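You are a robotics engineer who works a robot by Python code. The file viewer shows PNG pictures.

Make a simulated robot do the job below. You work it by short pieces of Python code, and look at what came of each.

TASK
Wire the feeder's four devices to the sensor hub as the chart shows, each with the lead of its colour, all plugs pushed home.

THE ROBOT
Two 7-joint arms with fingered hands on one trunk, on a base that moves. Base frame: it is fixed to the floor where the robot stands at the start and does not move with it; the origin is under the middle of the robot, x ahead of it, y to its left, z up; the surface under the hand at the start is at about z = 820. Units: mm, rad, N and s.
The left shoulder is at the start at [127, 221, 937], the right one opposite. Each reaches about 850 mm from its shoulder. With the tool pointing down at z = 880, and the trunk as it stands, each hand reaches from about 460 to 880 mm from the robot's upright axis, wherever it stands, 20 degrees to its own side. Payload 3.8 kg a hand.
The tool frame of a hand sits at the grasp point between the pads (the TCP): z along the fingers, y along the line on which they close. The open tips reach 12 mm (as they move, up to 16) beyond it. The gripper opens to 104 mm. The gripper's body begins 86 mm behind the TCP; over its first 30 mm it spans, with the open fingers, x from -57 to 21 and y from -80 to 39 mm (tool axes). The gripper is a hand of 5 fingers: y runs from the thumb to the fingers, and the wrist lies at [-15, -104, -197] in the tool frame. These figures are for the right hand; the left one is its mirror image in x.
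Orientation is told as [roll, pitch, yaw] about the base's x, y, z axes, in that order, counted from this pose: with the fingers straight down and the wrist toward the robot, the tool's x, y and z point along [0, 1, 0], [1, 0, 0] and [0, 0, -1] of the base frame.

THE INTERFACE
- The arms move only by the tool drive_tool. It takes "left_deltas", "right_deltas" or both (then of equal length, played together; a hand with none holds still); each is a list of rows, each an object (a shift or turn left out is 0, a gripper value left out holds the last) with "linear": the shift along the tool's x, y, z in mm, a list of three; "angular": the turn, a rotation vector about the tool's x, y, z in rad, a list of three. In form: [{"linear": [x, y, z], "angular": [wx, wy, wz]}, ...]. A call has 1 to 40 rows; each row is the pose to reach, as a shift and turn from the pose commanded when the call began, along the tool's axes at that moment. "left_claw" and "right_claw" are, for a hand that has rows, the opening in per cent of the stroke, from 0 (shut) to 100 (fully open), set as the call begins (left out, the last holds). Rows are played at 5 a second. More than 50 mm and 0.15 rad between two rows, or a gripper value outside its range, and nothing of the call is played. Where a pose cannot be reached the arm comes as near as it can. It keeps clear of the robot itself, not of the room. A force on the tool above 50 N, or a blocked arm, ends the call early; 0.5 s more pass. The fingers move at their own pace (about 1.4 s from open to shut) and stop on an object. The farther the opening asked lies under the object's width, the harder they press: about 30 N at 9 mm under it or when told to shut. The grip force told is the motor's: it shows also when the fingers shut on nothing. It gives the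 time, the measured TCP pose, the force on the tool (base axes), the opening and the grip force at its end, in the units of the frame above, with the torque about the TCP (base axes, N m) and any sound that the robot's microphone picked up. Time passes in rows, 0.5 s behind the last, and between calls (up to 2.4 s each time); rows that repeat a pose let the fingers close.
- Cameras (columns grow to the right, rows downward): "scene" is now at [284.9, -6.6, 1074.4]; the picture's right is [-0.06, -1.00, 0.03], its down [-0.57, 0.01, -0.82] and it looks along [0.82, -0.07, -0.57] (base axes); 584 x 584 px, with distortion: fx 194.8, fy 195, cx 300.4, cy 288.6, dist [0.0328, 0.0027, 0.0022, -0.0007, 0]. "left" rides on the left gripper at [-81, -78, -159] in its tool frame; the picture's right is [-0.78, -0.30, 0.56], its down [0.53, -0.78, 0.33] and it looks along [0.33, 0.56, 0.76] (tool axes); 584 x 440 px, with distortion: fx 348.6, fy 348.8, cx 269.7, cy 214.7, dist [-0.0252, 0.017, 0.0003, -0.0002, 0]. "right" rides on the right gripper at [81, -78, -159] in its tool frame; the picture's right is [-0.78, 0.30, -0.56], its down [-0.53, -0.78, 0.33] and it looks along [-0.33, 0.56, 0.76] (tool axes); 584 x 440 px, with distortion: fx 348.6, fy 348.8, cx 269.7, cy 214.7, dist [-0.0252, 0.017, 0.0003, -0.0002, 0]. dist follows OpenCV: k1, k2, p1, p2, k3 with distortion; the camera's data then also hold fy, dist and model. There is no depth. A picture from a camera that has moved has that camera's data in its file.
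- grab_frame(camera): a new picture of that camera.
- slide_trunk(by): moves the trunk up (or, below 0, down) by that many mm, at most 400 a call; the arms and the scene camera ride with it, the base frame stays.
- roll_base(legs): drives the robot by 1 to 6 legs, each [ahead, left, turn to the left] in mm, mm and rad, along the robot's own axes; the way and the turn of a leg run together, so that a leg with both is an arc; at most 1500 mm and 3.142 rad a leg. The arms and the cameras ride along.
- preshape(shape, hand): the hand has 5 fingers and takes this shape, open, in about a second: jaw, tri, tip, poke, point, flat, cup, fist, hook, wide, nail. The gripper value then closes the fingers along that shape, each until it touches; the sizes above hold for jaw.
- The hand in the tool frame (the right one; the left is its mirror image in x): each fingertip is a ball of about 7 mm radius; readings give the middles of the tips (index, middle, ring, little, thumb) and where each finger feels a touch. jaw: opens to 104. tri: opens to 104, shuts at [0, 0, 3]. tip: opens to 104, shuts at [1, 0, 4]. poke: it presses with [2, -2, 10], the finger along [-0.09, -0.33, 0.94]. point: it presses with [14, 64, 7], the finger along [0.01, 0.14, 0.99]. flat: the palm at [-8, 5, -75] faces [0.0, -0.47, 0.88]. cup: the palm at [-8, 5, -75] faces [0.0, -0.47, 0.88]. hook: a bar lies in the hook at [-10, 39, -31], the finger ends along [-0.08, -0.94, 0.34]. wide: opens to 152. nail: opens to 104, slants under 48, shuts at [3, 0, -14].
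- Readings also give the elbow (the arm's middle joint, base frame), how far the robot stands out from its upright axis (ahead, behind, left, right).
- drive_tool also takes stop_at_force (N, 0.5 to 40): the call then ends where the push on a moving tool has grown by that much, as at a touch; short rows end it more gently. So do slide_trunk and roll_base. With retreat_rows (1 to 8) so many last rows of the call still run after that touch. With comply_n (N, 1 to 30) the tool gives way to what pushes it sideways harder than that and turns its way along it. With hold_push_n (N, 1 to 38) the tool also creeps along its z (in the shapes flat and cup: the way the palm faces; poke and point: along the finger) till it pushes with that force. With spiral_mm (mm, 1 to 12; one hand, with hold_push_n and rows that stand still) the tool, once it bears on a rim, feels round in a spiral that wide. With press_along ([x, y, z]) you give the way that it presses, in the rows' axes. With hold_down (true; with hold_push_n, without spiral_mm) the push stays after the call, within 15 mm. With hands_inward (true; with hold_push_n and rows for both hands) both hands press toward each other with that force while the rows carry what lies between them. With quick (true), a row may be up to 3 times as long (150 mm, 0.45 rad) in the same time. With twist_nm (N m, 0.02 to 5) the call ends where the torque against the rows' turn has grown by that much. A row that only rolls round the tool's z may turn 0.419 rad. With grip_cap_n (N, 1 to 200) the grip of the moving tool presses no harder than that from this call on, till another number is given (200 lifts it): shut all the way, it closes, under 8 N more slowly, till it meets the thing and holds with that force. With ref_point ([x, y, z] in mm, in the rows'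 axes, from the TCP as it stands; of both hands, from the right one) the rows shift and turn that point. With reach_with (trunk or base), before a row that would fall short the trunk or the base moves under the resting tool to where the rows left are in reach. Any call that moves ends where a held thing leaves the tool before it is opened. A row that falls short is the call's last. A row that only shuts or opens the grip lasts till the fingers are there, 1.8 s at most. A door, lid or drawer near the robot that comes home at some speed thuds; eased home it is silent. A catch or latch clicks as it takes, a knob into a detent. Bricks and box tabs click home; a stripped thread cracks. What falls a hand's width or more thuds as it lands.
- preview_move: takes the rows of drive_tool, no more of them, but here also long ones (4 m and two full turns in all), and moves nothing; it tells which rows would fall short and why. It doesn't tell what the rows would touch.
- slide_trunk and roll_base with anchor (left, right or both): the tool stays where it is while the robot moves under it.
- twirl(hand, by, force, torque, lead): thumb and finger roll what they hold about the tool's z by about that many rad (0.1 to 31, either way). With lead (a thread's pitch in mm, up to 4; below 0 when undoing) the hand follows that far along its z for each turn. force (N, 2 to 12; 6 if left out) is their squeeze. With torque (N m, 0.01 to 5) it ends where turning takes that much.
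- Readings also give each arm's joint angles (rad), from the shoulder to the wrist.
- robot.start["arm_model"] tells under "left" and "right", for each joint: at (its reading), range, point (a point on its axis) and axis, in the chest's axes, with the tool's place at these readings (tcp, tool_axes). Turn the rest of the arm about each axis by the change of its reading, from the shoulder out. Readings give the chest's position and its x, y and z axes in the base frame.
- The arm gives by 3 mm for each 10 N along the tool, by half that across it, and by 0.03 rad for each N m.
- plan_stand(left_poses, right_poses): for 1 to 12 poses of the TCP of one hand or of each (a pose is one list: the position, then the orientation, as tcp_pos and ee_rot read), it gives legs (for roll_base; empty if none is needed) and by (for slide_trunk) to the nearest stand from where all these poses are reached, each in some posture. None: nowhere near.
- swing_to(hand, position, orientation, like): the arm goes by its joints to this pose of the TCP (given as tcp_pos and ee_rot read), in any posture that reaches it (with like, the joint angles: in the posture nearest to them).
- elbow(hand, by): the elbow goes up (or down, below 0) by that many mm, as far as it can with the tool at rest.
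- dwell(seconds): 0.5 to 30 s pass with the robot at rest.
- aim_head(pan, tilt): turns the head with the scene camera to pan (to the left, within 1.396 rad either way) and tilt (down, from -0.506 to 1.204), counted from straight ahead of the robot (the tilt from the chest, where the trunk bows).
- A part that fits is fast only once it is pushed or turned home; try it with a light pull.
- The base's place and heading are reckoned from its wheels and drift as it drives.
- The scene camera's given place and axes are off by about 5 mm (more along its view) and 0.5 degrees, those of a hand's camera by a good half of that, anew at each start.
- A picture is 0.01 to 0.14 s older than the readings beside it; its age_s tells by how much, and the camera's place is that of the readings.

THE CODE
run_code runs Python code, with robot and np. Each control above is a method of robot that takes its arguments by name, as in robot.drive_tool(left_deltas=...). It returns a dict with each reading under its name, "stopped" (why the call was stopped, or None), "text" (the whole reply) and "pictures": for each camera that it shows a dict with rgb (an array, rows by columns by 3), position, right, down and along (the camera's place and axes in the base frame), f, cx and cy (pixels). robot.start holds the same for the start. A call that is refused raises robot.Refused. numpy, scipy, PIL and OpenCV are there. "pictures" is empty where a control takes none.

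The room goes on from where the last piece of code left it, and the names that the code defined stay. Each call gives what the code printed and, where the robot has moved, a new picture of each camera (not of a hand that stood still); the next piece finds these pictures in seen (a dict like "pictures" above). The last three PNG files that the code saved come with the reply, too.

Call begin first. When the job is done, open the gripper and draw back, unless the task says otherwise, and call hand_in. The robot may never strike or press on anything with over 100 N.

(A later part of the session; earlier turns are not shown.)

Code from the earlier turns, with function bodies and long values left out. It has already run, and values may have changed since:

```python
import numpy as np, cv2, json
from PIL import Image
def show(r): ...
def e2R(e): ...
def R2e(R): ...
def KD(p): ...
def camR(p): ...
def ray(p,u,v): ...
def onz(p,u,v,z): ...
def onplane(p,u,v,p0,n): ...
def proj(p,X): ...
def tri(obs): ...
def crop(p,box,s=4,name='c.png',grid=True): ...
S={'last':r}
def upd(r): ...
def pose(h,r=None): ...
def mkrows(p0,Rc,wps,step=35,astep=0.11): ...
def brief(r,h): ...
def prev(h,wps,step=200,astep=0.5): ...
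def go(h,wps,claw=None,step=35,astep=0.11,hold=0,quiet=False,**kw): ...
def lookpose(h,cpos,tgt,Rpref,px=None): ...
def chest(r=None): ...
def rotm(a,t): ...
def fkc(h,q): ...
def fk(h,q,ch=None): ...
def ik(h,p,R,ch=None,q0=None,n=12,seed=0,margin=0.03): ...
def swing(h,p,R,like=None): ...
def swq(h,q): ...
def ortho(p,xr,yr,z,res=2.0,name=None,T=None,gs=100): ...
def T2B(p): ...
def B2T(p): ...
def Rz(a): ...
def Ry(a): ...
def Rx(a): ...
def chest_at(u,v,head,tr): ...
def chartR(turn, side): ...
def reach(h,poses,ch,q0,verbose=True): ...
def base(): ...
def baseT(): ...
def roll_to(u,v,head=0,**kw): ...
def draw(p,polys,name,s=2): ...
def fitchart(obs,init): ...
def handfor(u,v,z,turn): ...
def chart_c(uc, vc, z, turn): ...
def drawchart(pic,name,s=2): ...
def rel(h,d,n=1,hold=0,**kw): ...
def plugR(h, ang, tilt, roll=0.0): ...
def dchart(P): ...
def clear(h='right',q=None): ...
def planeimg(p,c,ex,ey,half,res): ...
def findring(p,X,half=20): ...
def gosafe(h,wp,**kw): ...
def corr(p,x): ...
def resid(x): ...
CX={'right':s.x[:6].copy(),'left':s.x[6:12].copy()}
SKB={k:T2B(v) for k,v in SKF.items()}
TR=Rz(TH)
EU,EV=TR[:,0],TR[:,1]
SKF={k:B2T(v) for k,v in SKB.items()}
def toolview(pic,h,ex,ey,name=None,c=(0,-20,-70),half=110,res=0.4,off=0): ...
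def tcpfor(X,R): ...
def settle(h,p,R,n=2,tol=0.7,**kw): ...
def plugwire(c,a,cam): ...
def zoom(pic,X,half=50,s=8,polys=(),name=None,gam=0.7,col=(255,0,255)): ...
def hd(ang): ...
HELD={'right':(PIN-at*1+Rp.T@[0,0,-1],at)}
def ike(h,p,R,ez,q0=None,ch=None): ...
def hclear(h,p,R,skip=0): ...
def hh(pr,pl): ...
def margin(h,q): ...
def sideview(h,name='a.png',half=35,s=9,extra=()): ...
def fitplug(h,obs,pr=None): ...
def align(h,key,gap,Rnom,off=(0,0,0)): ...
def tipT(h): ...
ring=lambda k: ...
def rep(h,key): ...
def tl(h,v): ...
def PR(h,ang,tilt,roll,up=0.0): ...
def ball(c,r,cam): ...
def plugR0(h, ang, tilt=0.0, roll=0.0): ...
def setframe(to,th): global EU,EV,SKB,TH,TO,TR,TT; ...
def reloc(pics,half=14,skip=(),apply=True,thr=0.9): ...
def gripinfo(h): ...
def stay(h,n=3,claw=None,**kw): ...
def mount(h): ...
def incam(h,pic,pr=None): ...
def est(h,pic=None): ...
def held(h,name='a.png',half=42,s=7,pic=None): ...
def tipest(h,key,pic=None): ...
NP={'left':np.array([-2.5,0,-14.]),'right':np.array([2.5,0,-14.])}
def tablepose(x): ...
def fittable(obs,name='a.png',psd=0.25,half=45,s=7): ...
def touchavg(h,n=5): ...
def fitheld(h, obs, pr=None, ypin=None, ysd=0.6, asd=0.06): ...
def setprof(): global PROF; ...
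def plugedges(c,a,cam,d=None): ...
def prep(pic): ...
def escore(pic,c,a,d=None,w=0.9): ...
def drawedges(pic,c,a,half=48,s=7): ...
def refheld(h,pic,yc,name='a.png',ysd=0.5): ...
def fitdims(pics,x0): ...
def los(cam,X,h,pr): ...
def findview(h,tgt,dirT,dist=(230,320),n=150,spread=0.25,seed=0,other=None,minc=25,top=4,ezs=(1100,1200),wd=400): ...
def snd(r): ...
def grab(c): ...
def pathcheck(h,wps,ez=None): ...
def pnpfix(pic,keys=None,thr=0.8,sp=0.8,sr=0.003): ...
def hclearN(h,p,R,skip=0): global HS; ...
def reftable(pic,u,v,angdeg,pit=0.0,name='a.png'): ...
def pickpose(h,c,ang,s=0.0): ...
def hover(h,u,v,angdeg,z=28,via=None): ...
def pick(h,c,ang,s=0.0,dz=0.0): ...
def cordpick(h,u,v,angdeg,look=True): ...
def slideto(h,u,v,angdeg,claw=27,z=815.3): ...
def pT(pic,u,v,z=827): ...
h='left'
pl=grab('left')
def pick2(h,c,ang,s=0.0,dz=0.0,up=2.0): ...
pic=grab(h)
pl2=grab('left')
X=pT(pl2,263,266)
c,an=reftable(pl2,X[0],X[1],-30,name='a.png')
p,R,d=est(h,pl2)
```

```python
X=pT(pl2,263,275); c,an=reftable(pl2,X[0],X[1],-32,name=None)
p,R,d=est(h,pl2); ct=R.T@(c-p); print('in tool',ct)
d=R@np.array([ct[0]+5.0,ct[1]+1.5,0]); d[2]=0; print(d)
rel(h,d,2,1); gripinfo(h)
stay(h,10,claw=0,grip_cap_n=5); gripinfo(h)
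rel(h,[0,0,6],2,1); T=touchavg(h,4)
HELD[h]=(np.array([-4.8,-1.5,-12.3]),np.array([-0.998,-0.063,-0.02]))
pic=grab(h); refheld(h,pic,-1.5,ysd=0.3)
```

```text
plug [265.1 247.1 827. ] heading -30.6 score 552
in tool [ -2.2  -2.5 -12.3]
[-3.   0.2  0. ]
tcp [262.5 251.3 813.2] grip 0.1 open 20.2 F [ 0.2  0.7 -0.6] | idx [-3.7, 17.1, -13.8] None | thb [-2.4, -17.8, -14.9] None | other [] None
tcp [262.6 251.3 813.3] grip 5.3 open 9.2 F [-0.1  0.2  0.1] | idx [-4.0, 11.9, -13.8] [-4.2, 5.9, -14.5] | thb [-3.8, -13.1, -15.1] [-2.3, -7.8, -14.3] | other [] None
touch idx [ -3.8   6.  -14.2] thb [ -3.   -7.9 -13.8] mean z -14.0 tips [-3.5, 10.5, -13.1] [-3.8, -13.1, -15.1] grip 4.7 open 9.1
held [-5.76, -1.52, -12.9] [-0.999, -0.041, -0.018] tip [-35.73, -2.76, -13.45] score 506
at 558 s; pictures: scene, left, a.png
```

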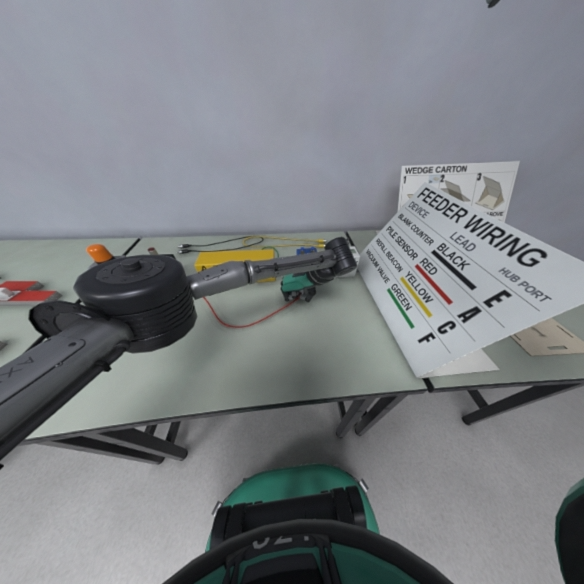

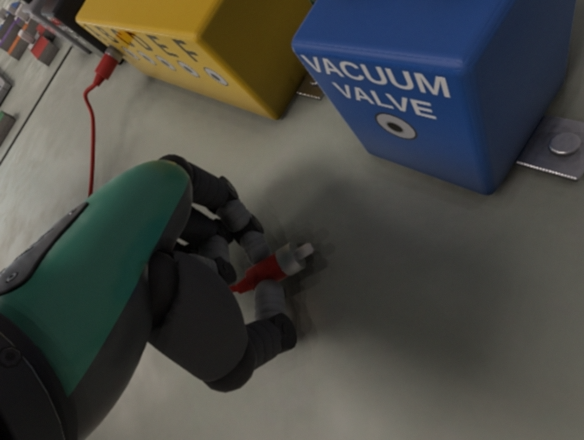

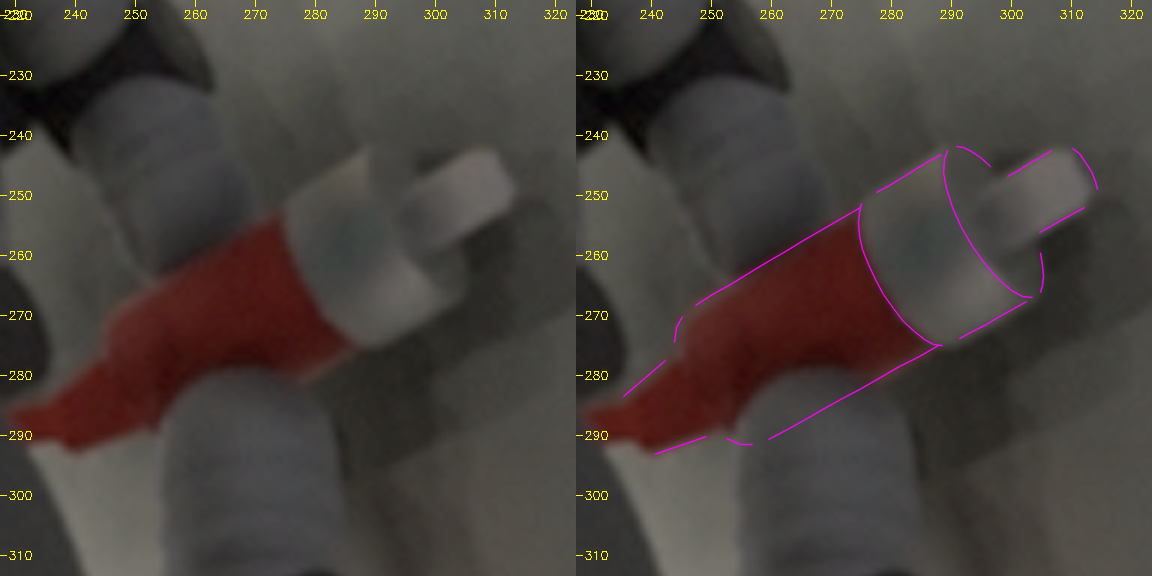

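```python
stay(h,5,claw=0,grip_cap_n=10); T=touchavg(h,2)
stay(h,5,claw=0,grip_cap_n=14); T=touchavg(h,4)
pic=grab(h); refheld(h,pic,-1.5,ysd=0.3)
p1,R1=align(h,'pile',40,plugR0(h,0)); p0,R0_=pose(h)
wps=[(T2B([245,255,850]),R0_),(T2B([215,400,862]),plugR0(h,-0.4)),(T2B([215,600,862]),plugR0(h,-0.1)),(p1,R1)]
pathcheck(h,wps); r=prev(h,wps)
```

```text
touch idx [ -3.3   6.2 -14.2] thb [ -2.3  -8.3 -14.2] mean z -14.18 tips [-2.4, 10.6, -13.7] [-1.5, -13.3, -14.9] grip 9.9 open 8.6
touch idx [ -3.1   5.  -13.3] thb [ -2.9  -7.7 -14.4] mean z -13.84 tips [-2.4, 10.6, -13.7] [-3.2, -12.8, -15.2] grip 13.8 open 7.9
held [-5.15, -1.53, -11.28] [-0.999, -0.042, -0.011] tip [-35.12, -2.8, -11.59] score 521
{'table': 17, 'hub': 77, 'vac': 78, 'ik': np.float64(-0.001), 'pile': 56, 'pilet': 68} [1.47, 0.82, -1.4, 1.45, 0.87, -1.91, 2.14]
every row is in reach
left fingertips at the last pose, as now bent (base frame): [[684.0, 385.0, 866.0], [675.0, 371.0, 910.0], [657.0, 368.0, 917.0], [647.0, 365.0, 922.0], [687.0, 363.0, 867.0]]
at 563 s; pictures: scene, a.png
```

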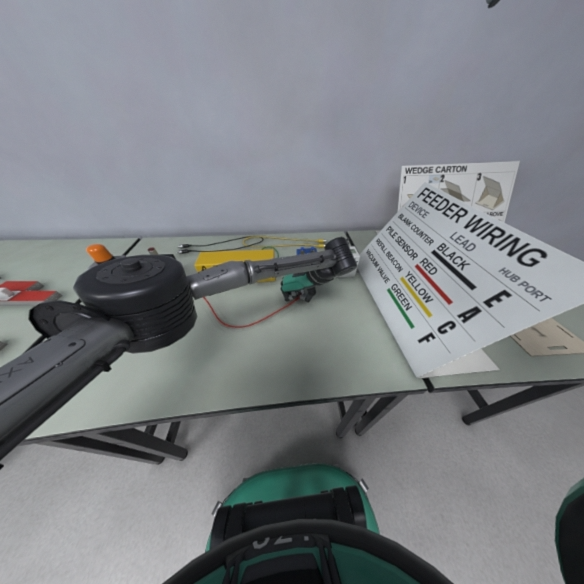

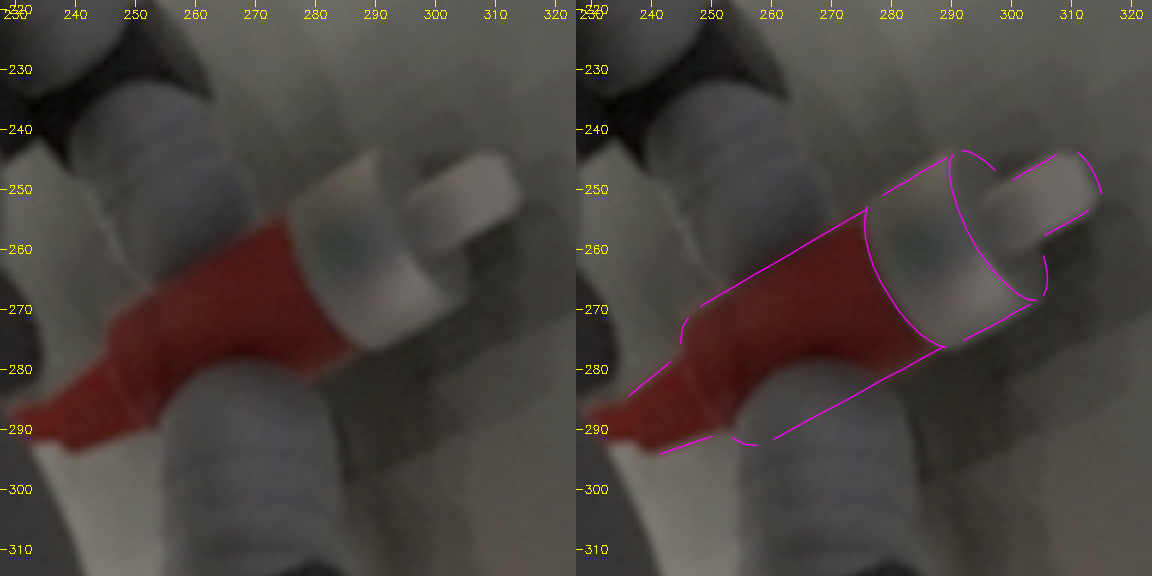

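```python
r=gosafe(h,wps[:2],step=15,astep=0.06); gripinfo(h)
r=gosafe(h,wps[2:],step=15,astep=0.06); gripinfo(h)
pic=grab(h); refheld(h,pic,-1.5,ysd=0.3)
Image.fromarray(zoom(pic,SKB['pile']-EU*25,110,4,ring('pile'))).save('b.png')
```

```text
left [215.6 400.  862.6] F [0.0, 1.6, -0.2] open 7.1 None [1.831, 0.403, -1.843, 1.721, 1.222, -1.833, 2.463] [  45.5  606.3 1136.4]
tcp [215.6 400.  862.6] grip 14.3 open 7.1 F [ 0.2  1.6 -0.2] | idx [-3.8, 10.6, -14.4] [-3.1, 6.6, -13.7] | thb [-1.3, -13.8, -14.9] [-2.7, -8.4, -14.5] | other [] None
left [274.1 652.3 851.2] F [-0.2, 0.0, -0.4] open 7.0 None [1.817, 0.798, -1.901, 1.447, 1.164, -1.73, 2.26] [ -10.5  711.4 1132.6]
tcp [274.1 652.3 851.2] grip 13.7 open 7.0 F [-0.2  0.  -0.4] | idx [-3.8, 10.6, -14.4] [-3.6, 6.1, -13.5] | thb [-1.3, -13.8, -14.9] [-1.6, -8.5, -14.3] | other [] None
held [-5.28, -1.53, -11.49] [-0.998, -0.07, -0.005] tip [-35.2, -3.63, -11.63] score 596
at 571 s; pictures: scene, left, a.png, b.png
```

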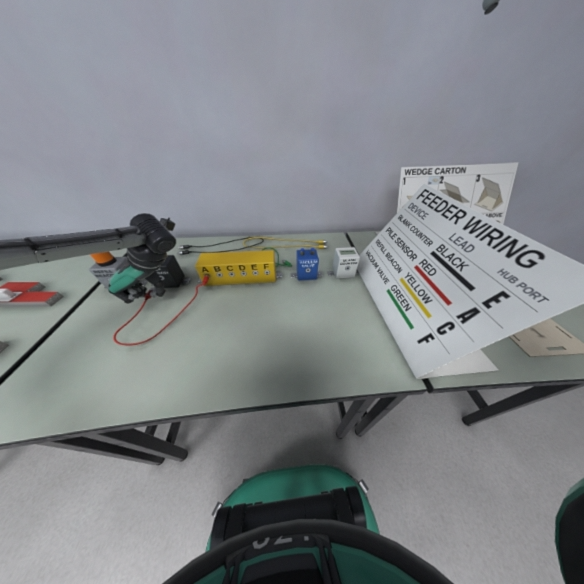

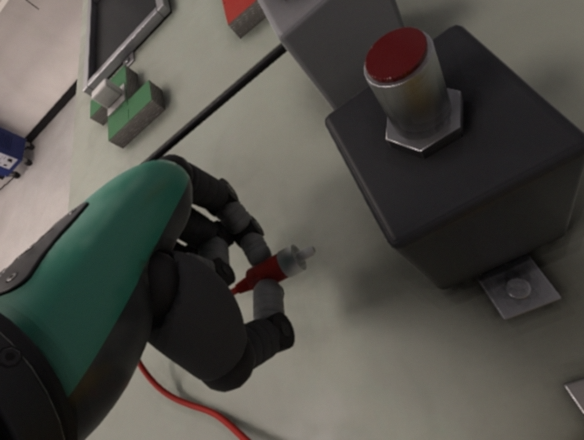

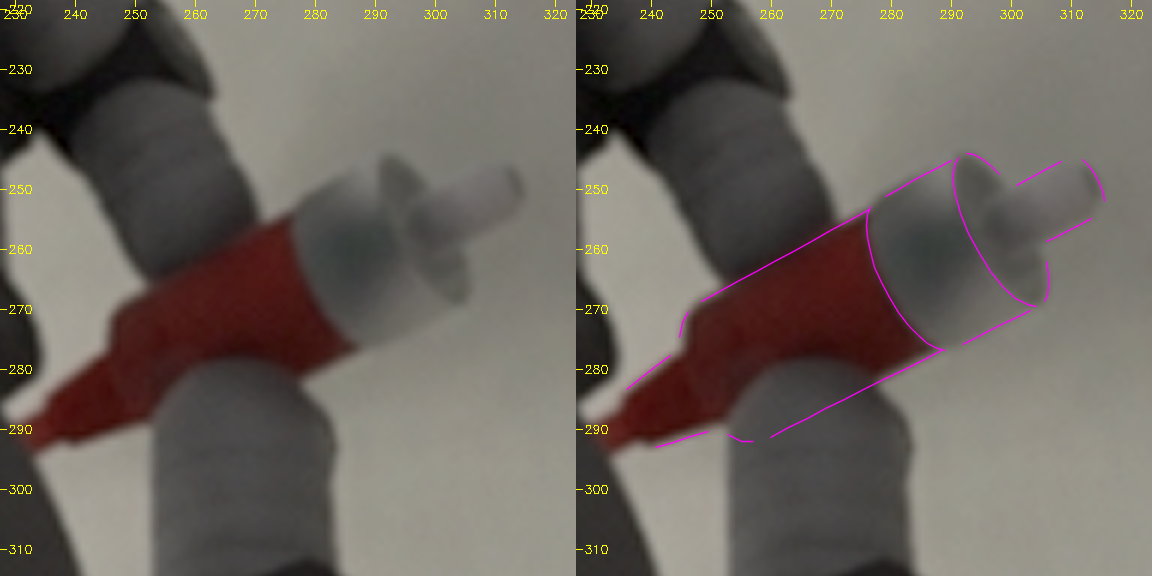

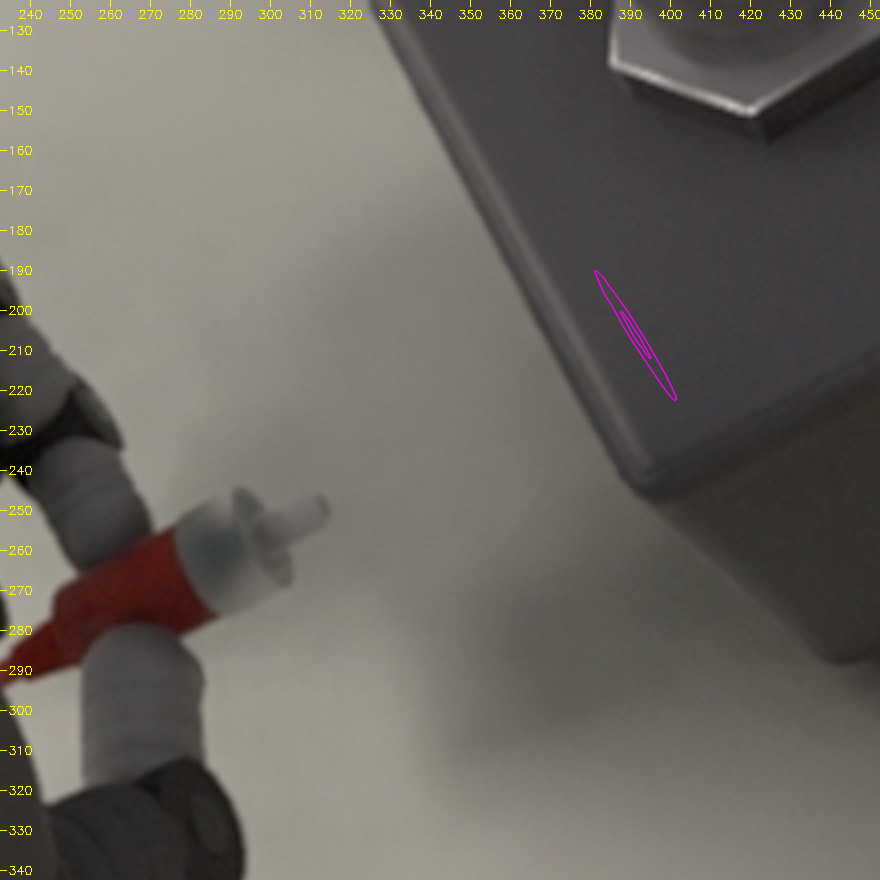

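```python
p1,R1=align(h,'pile',125,plugR0(h,0))
r=gosafe(h,[(p1,R1)],step=15,hold=1)
pic=grab(h); f=findring(pic,SKB['pile'],20); print(f and (f[0],f[1],B2T(f[2])-SKF['pile']), proj(pic,SKB['pile']))
tipest(h,'pile',pic)
Image.fromarray(zoom(pic,SKB['pile'],60,8,ring('pile'))).save('b.png')
```

```text
left [188.4 651.9 852.2] F [0.2, 0.8, -0.1] open 7.1 None [1.881, 1.033, -1.937, 1.854, 1.162, -1.815, 2.44] [ -62.8  756.8 1130.5]
None [605.8  94.9]
tip-sock [-125.1    0.1    1.3] axis [1.0, -0.004, -0.0] cam-tcp [-1.2 -0.2  0.2]
at 573 s; pictures: scene, left, b.png
```

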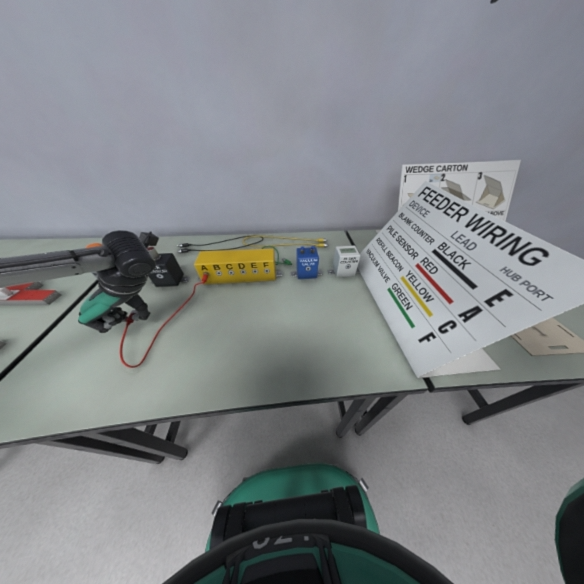

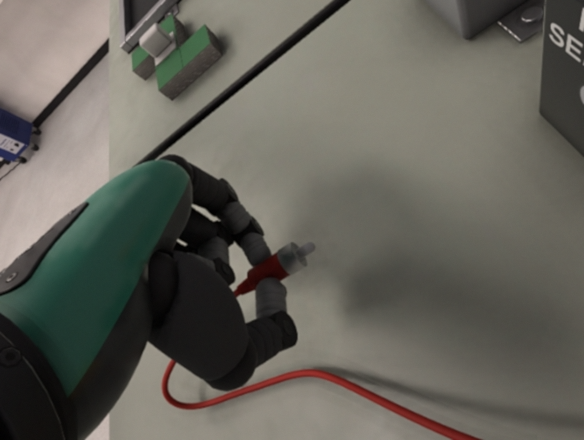

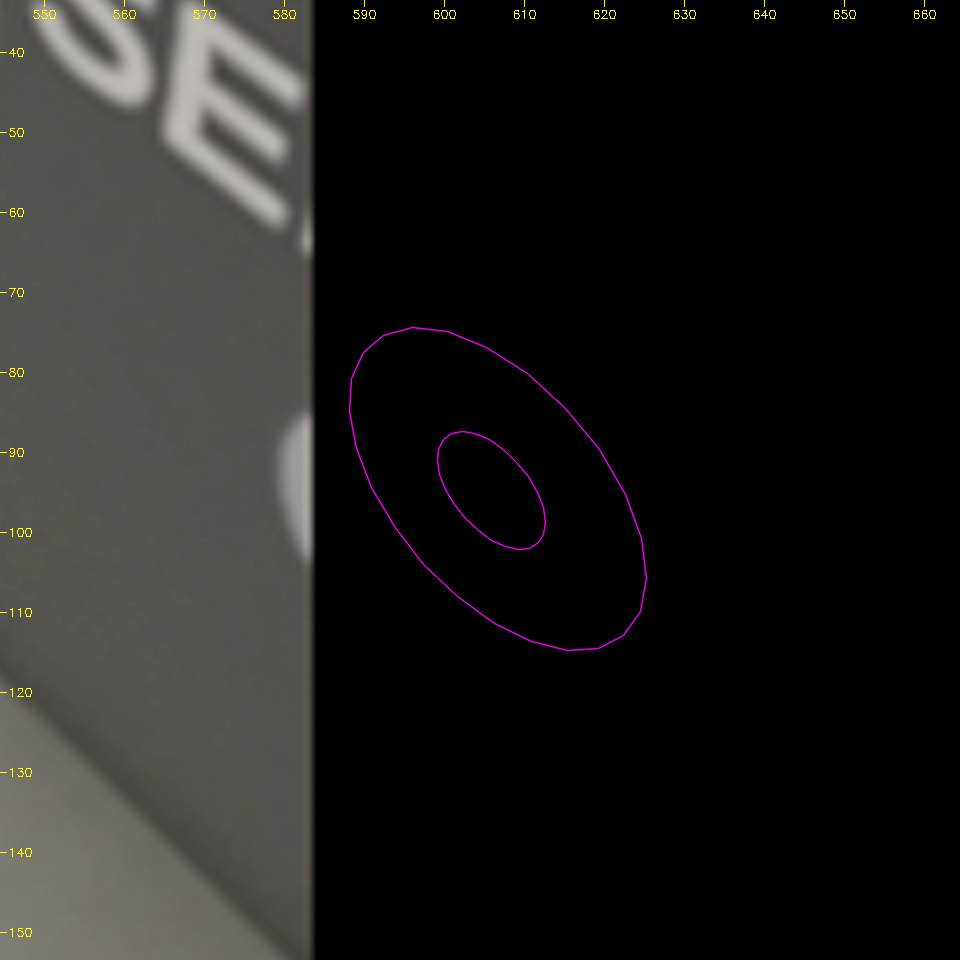

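```python
p1,R1=align(h,'pile',98,plugR0(h,0),off=(0,0,0))
r=gosafe(h,[(p1,R1)],step=15,hold=1)
pic=grab(h); f=findring(pic,SKB['pile'],20); print(f and (f[0],f[1],B2T(f[2])-SKF['pile']), proj(pic,SKB['pile']))
tipest(h,'pile',pic)
Image.fromarray(zoom(pic,SKB['pile'],60,8,ring('pile'))).save('b.png')
print(B2T(pic['position']))
```

```text
left [214.  651.8 850.4] F [0.8, 1.3, -0.5] open 7.1 None [1.897, 0.96, -1.96, 1.745, 1.187, -1.784, 2.407] [ -45.8  742.7 1135.4]
(array([520.2, 121.8]), 0.42135095596313477, array([-0. ,  6.9, -2.1])) [531.1 130.7]
tip-sock [-99.9  -0.4  -0.3] axis [1.0, -0.004, -0.003] cam-tcp [-2.1 -0.9  0.8]
[ 301.5  577.1 1010.8]
at 574 s; pictures: scene, left, b.png
```

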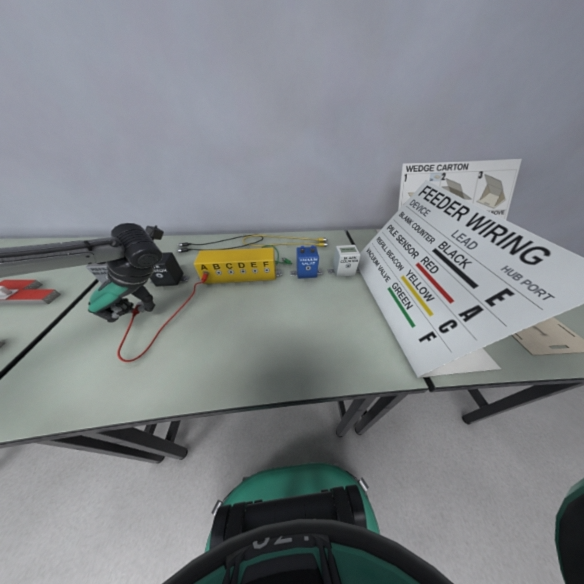

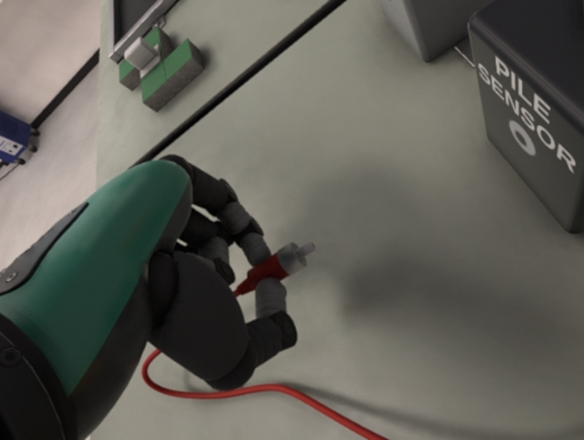

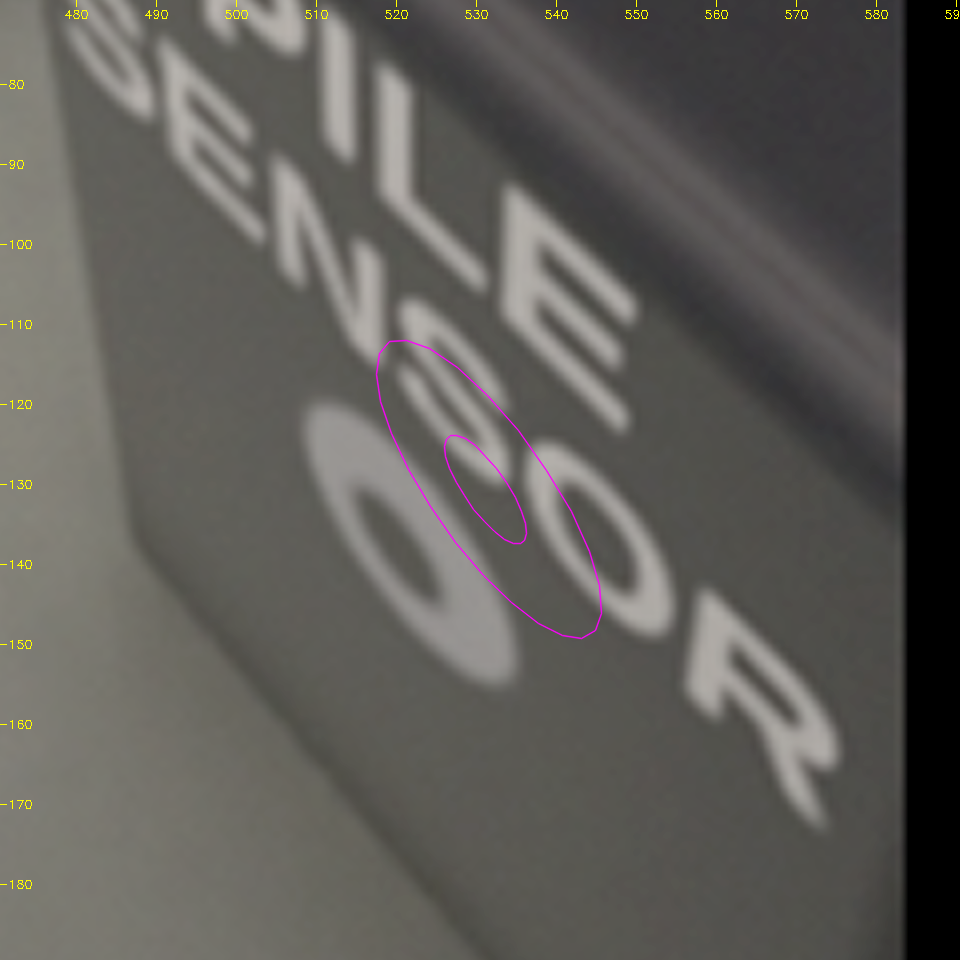

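```python
picP=pic
o,d=ray(picP,521.7,137.5); X=o+d*(SKB['pile'][2]-o[2])/d[2]; print('pile at z fixed',B2T(X)-SKF['pile'])
for nm,v in (('pl',pl),('pl2',pl2)):
    for k in SKF:
        X=SKB[k]; dd=X-v['position']
        if dd@v['along']<0.6*np.linalg.norm(dd): continue
        f=findring(v,X,20)
        if f and f[1]>0.7:
            o,d=ray(v,*f[0]); Y=o+d*(X[2]-o[2])/d[2]
            print(nm,k,round(f[1],2),f[0]-proj(v,X),'zfixed',B2T(Y)-SKF[k])
print(S['last']['robot x, y, heading'],S['last']['chest position'],CX)
draw(pl2,[r_ for k in SKF if k in('F','E','D','C','B','vac') for r_ in ring(k)],'a.png',2)
```

```text
pile at z fixed [-3.9 -0.7  0. ]
pl F 0.81 [1.7 5.3] zfixed [-3.1 -5.1  0. ]
pl E 0.74 [1.5 4.9] zfixed [-3.2 -5.7  0. ]
pl vac 0.97 [1.9 7.3] zfixed [-2.6 -2.4  0. ]
pl2 F 0.75 [-0.1  3.5] zfixed [-2.2 -2.1  0. ]
pl2 vac 0.97 [1.9 5. ] zfixed [-1.7 -1.9  0. ]
[154.5, -30.2, 0.097] [175.4, -31.4, 1125.2] {'right': array([-2.2, -0.9, -6.9, -0. ,  0. , -0. ]), 'left': array([ 1.8, -0.2, -2.7,  0. , -0. , -0. ])}
at 574 s; pictures: a.png
```

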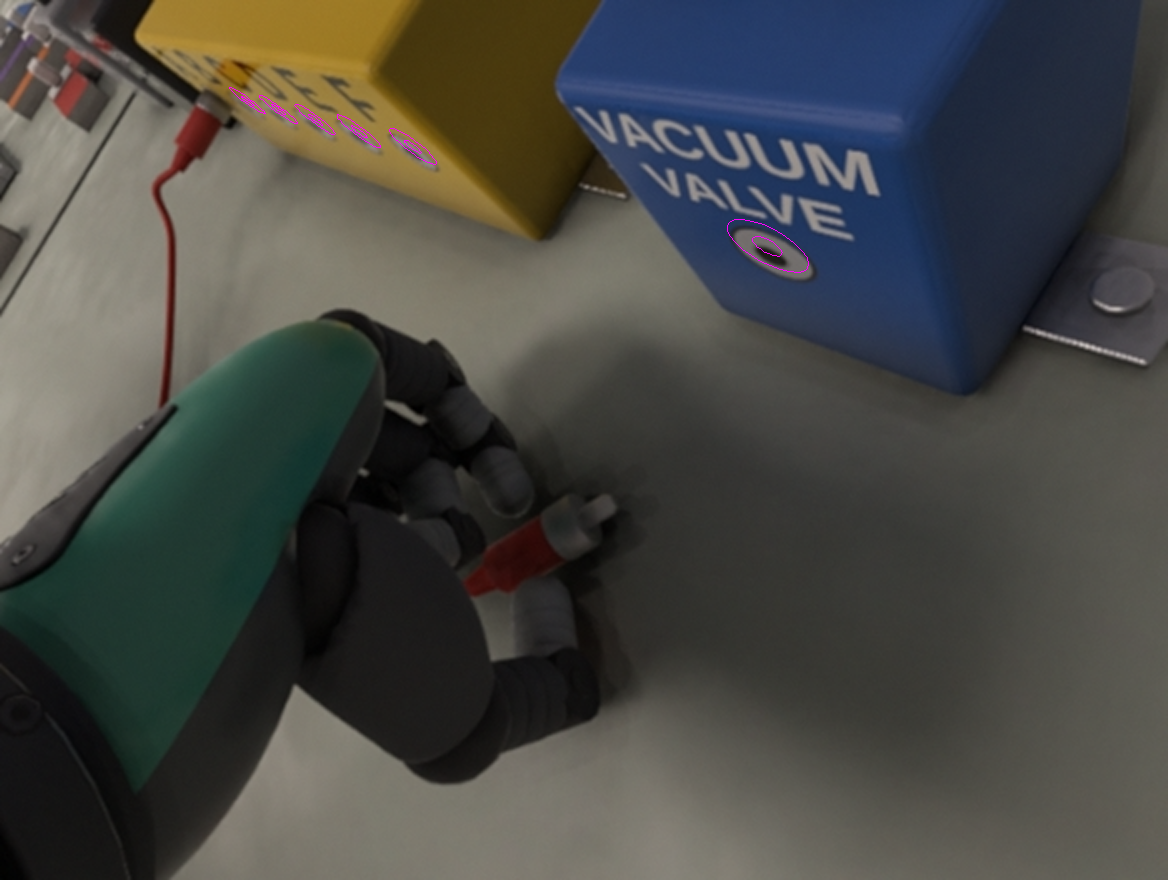

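```python
p1,R1=align(h,'pile',15,plugR0(h,0))
V=findview('right',SKB['pile']-EU*10,(-0.55,-0.75,0.35),dist=(220,330),n=250,other=(p1,R1))
if V: pathcheck('right',[V[0]]); prev('right',[V[0]])
```

```text
[189, 60, 1, 0] 0
at 574 s; pictures: none, as the robot has not moved
```

```python
for dirT in [(-0.3,-0.9,0.25),(-0.7,-0.6,0.4)]:
    V=findview('right',SKB['pile']-EU*8,dirT,dist=(280,420),n=400,other=(p1,R1),spread=0.2)
    if V: pathcheck('right',[V[0]]); prev('right',[V[0]]); break
```

```text
[158, 215, 23, 0] 4
[208.3 466.6 941.4] [-0.84, 0.02, 2.78] [1.87, 0.26, -1.83, 1.37, 2.7, -0.84, -2.4] dir [-0.33, -0.89, 0.3] 418 (110, 72) [207. 388.] {'elbow': [59.0, 29.0, 1146.0], 'ce': 102, 'cf': 135, 'cw': 333}
[338.8 445.3 953.2] [-0.54, -0.59, 1.58] [2.06, 0.22, -2.23, 1.43, -1.31, -0.27, 2.85] dir [-0.44, -0.83, 0.34] 371 (33, 43) [125. 146.] {'elbow': [52.0, 37.0, 1190.0], 'ce': 131, 'cf': 164, 'cw': 285}
[191.  479.8 924.2] [-0.98, -0.07, 2.54] [1.74, 0.39, -1.79, 1.65, 2.57, -0.4, -2.27] dir [-0.48, -0.86, 0.18] 418 (91, 88) [205. 358.] {'elbow': [52.0, -8.0, 1111.0], 'ce': 53, 'cf': 86, 'cw': 300}
[266.5 442.1 907.6] [1.0, 0.43, 0.16] [1.86, 0.36, -1.96, 1.49, 1.79, -0.36, 1.53] dir [-0.2, -0.79, 0.58] 377 (30, 115) [114. 177.] {'elbow': [53.0, 1.0, 1140.0], 'ce': 75, 'cf': 108, 'cw': 279}
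{'hands': 29, 'ik': np.float64(-0.003), 'elbow': 54} [1.94, 0.24, -1.94, 1.37, 2.85, -0.81, -2.48]
every row is in reach
right fingertips at the last pose, as now bent (base frame): [[617.0, 193.0, 939.0], [627.0, 154.0, 980.0], [631.0, 158.0, 998.0], [633.0, 160.0, 1010.0], [654.0, 178.0, 940.0]]
at 574 s; pictures: scene
```

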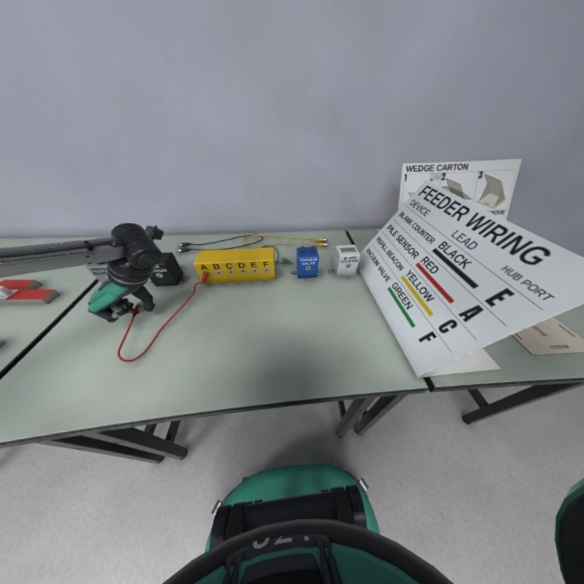

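```python
PICS=[picP]
for (u,v,z,an) in [(200,640,865,-0.7),(185,560,865,-1.0),(190,470,865,-1.1)]:
    r=gosafe(h,[(T2B([u,v,z]),plugR0(h,an))],step=18,astep=0.07,hold=2)
    if r is None: break
    PICS.append(grab(h))
gripinfo(h)
ims=[]
for v in PICS:
    draw(v,[r_ for k in SKF if (SKB[k]-v['position'])@v['along']>0.6*np.linalg.norm(SKB[k]-v['position']) for r_ in ring(k)],'t.png',1); ims.append(np.array(Image.open('t.png')))
    for k in SKF:
        X=SKB[k]; dd=X-v['position']
        if dd@v['along']<0.6*np.linalg.norm(dd): continue
        f=findring(v,X,20)
        if f and f[1]>0.7:
            o,d=ray(v,*f[0]); Y=o+d*(X[2]-o[2])/d[2]
            print(B2T(v['position']),k,round(f[1],2),f[0]-proj(v,X),'zfixed',B2T(Y)-SKF[k],'ufixed',B2T(f[2])-SKF[k])
Image.fromarray(np.vstack([np.hstack(ims[:2]),np.hstack(ims[2:4])])).save('a.png')
```

```text
left [199.1 638.4 864.3] F [-0.1, -0.2, 0.1] open 7.1 None [1.977, 1.243, -2.012, 2.103, 0.876, -1.48, 1.826] [-115.7  784.2 1134.7]
left [183.7 561.1 865. ] F [0.1, 0.6, -0.5] open 7.1 None [1.969, 1.176, -2.007, 2.232, 0.848, -1.407, 1.742] [ -95.9  778.  1138.3]
left [191.3 469.6 867. ] F [0.5, 0.4, -0.5] open 7.1 None [1.941, 0.892, -1.955, 2.185, 0.904, -1.468, 1.861] [ -31.3  728.8 1146.7]
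tcp [191.3 469.6 867. ] grip 13.7 open 7.1 F [ 0.5 -0.5  0.1] | idx [-2.5, 9.8, -14.4] [-3.0, 6.5, -12.3] | thb [-2.7, -12.5, -14.3] [-2.6, -7.1, -13.9] | other [] None
[ 210.8  523.4 1021.9] pile 0.98 [-1.6  6.6] zfixed [-4.9 -1.   0. ] ufixed [-0.   3.6 -5.9]
[ 210.8  523.4 1021.9] beacon 0.95 [-1.4  5. ] zfixed [-5.2 -1.6  0. ] ufixed [-0.   8.4 -6.3]
[ 161.4  448.8 1024.4] B 0.96 [-0.9  6.4] zfixed [-4.6  0.3  0. ] ufixed [ 0.   1.2 -4.1]
[ 161.4  448.8 1024.4] pile 0.98 [-0.2  4.5] zfixed [-4.9 -1.2  0. ] ufixed [ 0.   4.3 -4.4]
[ 161.4  448.8 1024.4] beacon 0.96 [-0.1  4.1] zfixed [-5.7 -2.7  0. ] ufixed [ 0.   7.7 -5.1]
[ 157.8  359.3 1026.3] E 0.86 [0.4 5.7] zfixed [-4.4  0.1  0. ] ufixed [ 0.   0.5 -3.9]
[ 157.8  359.3 1026.3] D 0.98 [0.8 4.2] zfixed [-3.8 -0.5  0. ] ufixed [ 0.   0.6 -3.4]
[ 157.8  359.3 1026.3] C 0.99 [0.8 3.9] zfixed [-3.8 -0.8  0. ] ufixed [-0.   1.  -3.4]
[ 157.8  359.3 1026.3] B 0.98 [0.8 3.6] zfixed [-3.9 -1.1  0. ] ufixed [ 0.   1.5 -3.4]
[ 157.8  359.3 1026.3] pile 0.96 [0.2 2.9] zfixed [-4.  -1.8  0. ] ufixed [ 0.   4.5 -3.5]
[ 157.8  359.3 1026.3] beacon 0.89 [-0.2  2.7] zfixed [-4.2 -1.9  0. ] ufixed [ 0.   7.6 -3.7]
at 580 s; pictures: scene, left, t.png, a.png
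```

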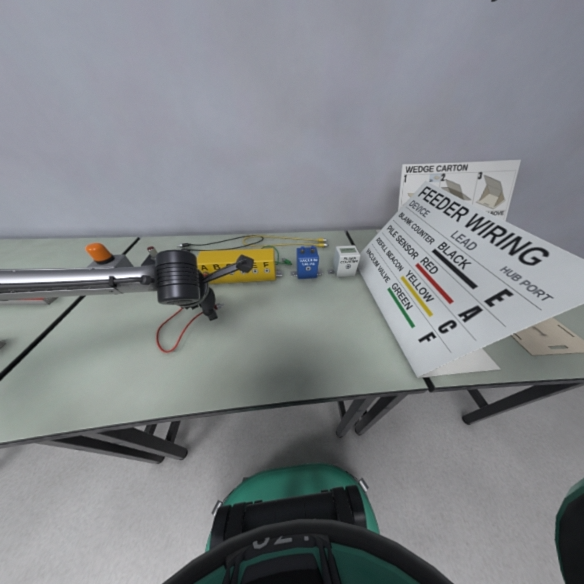

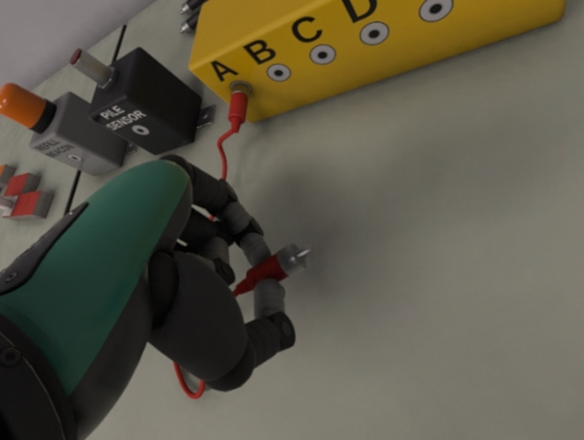

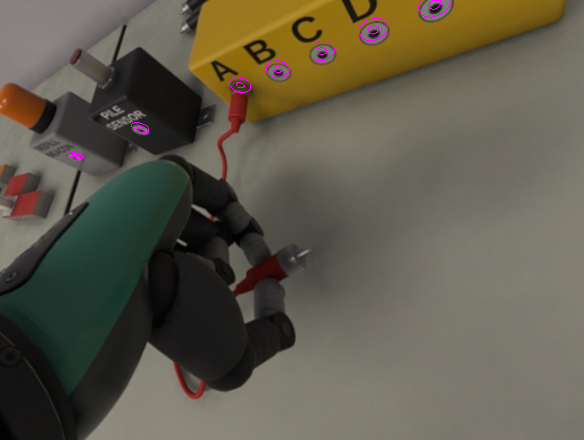

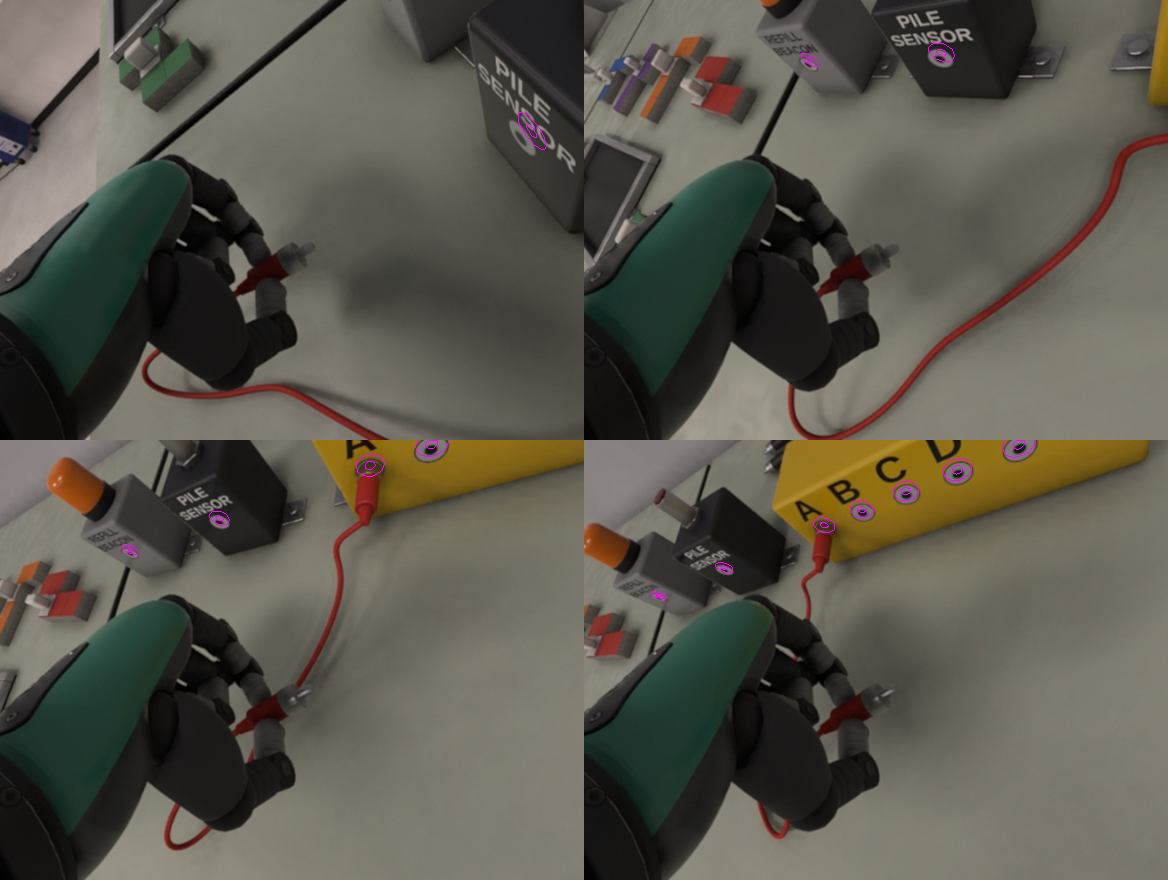

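```python
reloc(PICS[1:]+[pl,pl2],skip=('A',),thr=0.85)
o,d=ray(picP,521.7,137.5); X=o+d*(SKB['pile'][2]-o[2])/d[2]; print('pile at z fixed',B2T(X)-SKF['pile'])
p1,R1=align(h,'pile',40,plugR0(h,0))
r=gosafe(h,[(T2B([205,620,862]),plugR0(h,-0.3)),(p1,R1)],step=15,astep=0.07,hold=1); gripinfo(h)
pic=grab(h); refheld(h,pic,-1.5,ysd=0.3); tipest(h,'pile',pic)
```

```text
reloc ['pile', 'beacon', 'B', 'pile', 'beacon', 'E', 'D', 'C', 'B', 'pile', 'beacon', 'vac', 'vac'] [-3.5 -0.9] 0.005 rms 1.33
pile at z fixed [ 0.7  0.2 -0. ]
left [276.6 649.6 850.3] F [0.1, -1.0, -0.4] open 7.1 None [1.836, 0.799, -1.904, 1.457, 1.187, -1.747, 2.292] [  -4.  710. 1129.]
tcp [276.6 649.6 850.3] grip 14.0 open 7.1 F [-0.  -1.  -0.4] | idx [-2.5, 9.8, -14.4] [-3.2, 6.0, -12.8] | thb [-2.7, -12.5, -14.3] [-2.8, -8.3, -14.6] | other [] None
held [-5.63, -1.51, -11.59] [-0.999, -0.044, -0.005] tip [-35.6, -2.83, -11.75] score 580
tip-sock [-37.1  -0.5  -0.7] axis [1.0, 0.024, -0.003] cam-tcp [-2.3  1.6 -0. ]
at 584 s; pictures: scene, left, a.png
```

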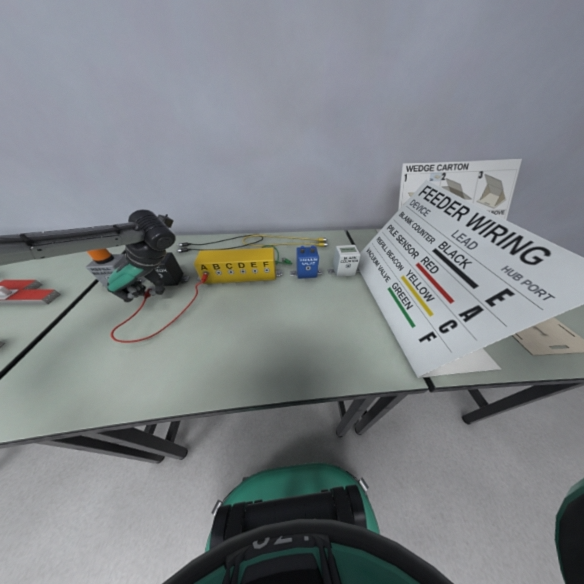

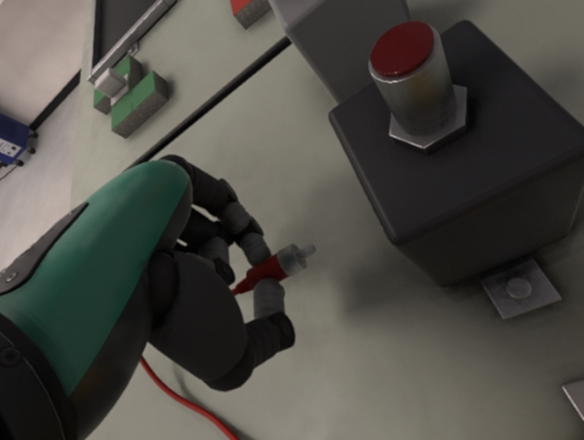

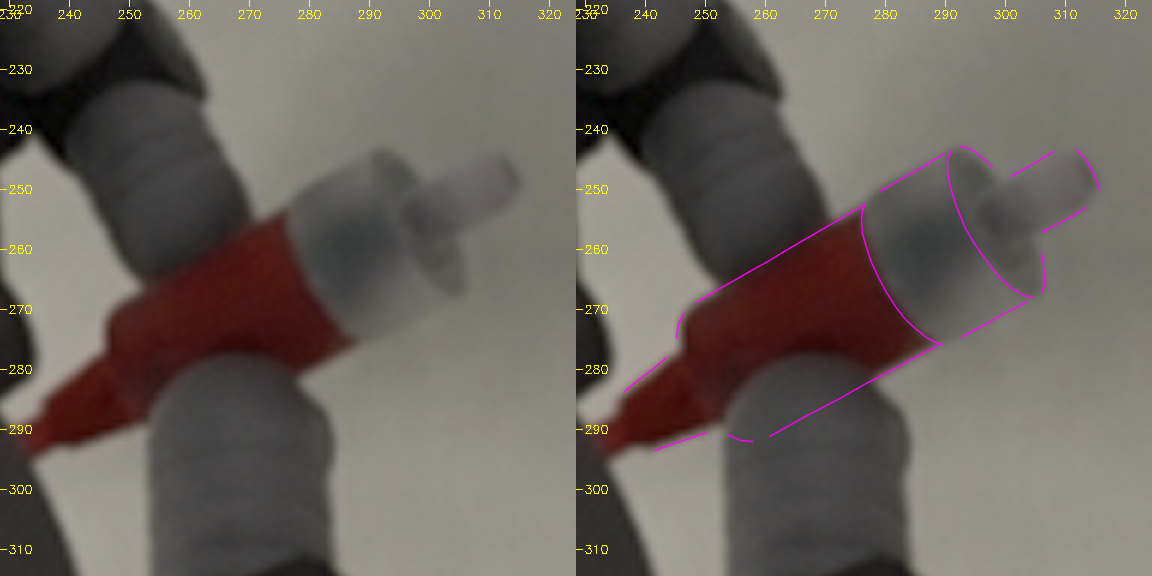

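```python
def approach(h,key,gaps=(24,14,6),yc=-1.5,off=(0,0,0)):
    off=np.array(off,float); e=tipest(h,key)-off; n=1
    for g in gaps:
        d=np.array([-g-e[0],-e[1],-e[2]]); r=rel(h,TR@d,max(2,int(abs(d[0])/5)),2,stop_at_force=3); e=e+d
        if r['stopped']: print('STOP',r['stopped']); break
        pic=grab(h); m=tipest(h,key,pic)-off; n+=1; e=e+(m-e)/min(n,2.5)
    print('filtered',e); gripinfo(h); return e,pic
e,pic=approach(h,'pile')
held(h,pic=pic);
```

```text
tip-sock [-37.2  -0.3  -0.7] axis [1.0, 0.022, -0.002] cam-tcp [-2.6  2.2 -0. ]
tip-sock [-24.3   0.4  -1.5] axis [1.0, 0.02, 0.001] cam-tcp [ 0.1  0.1 -2.3]
tip-sock [-16.    0.8  -0.7] axis [1.0, 0.021, -0.001] cam-tcp [-0.5 -0.2 -0.1]
tip-sock [-6.   0.8 -0.2] axis [1.0, 0.021, -0.0] cam-tcp [-0.6 -0.6 -0.4]
filtered [-6.   0.3 -0.1]
tcp [306.9 652.1 850.9] grip 13.9 open 7.4 F [ 0.5 -0.1 -0.4] | idx [-3.8, 9.8, -13.6] [-3.5, 6.3, -13.1] | thb [-2.7, -12.5, -14.3] [-2.8, -8.4, -14.0] | other [] None
at 587 s; pictures: scene, left, a.png
```

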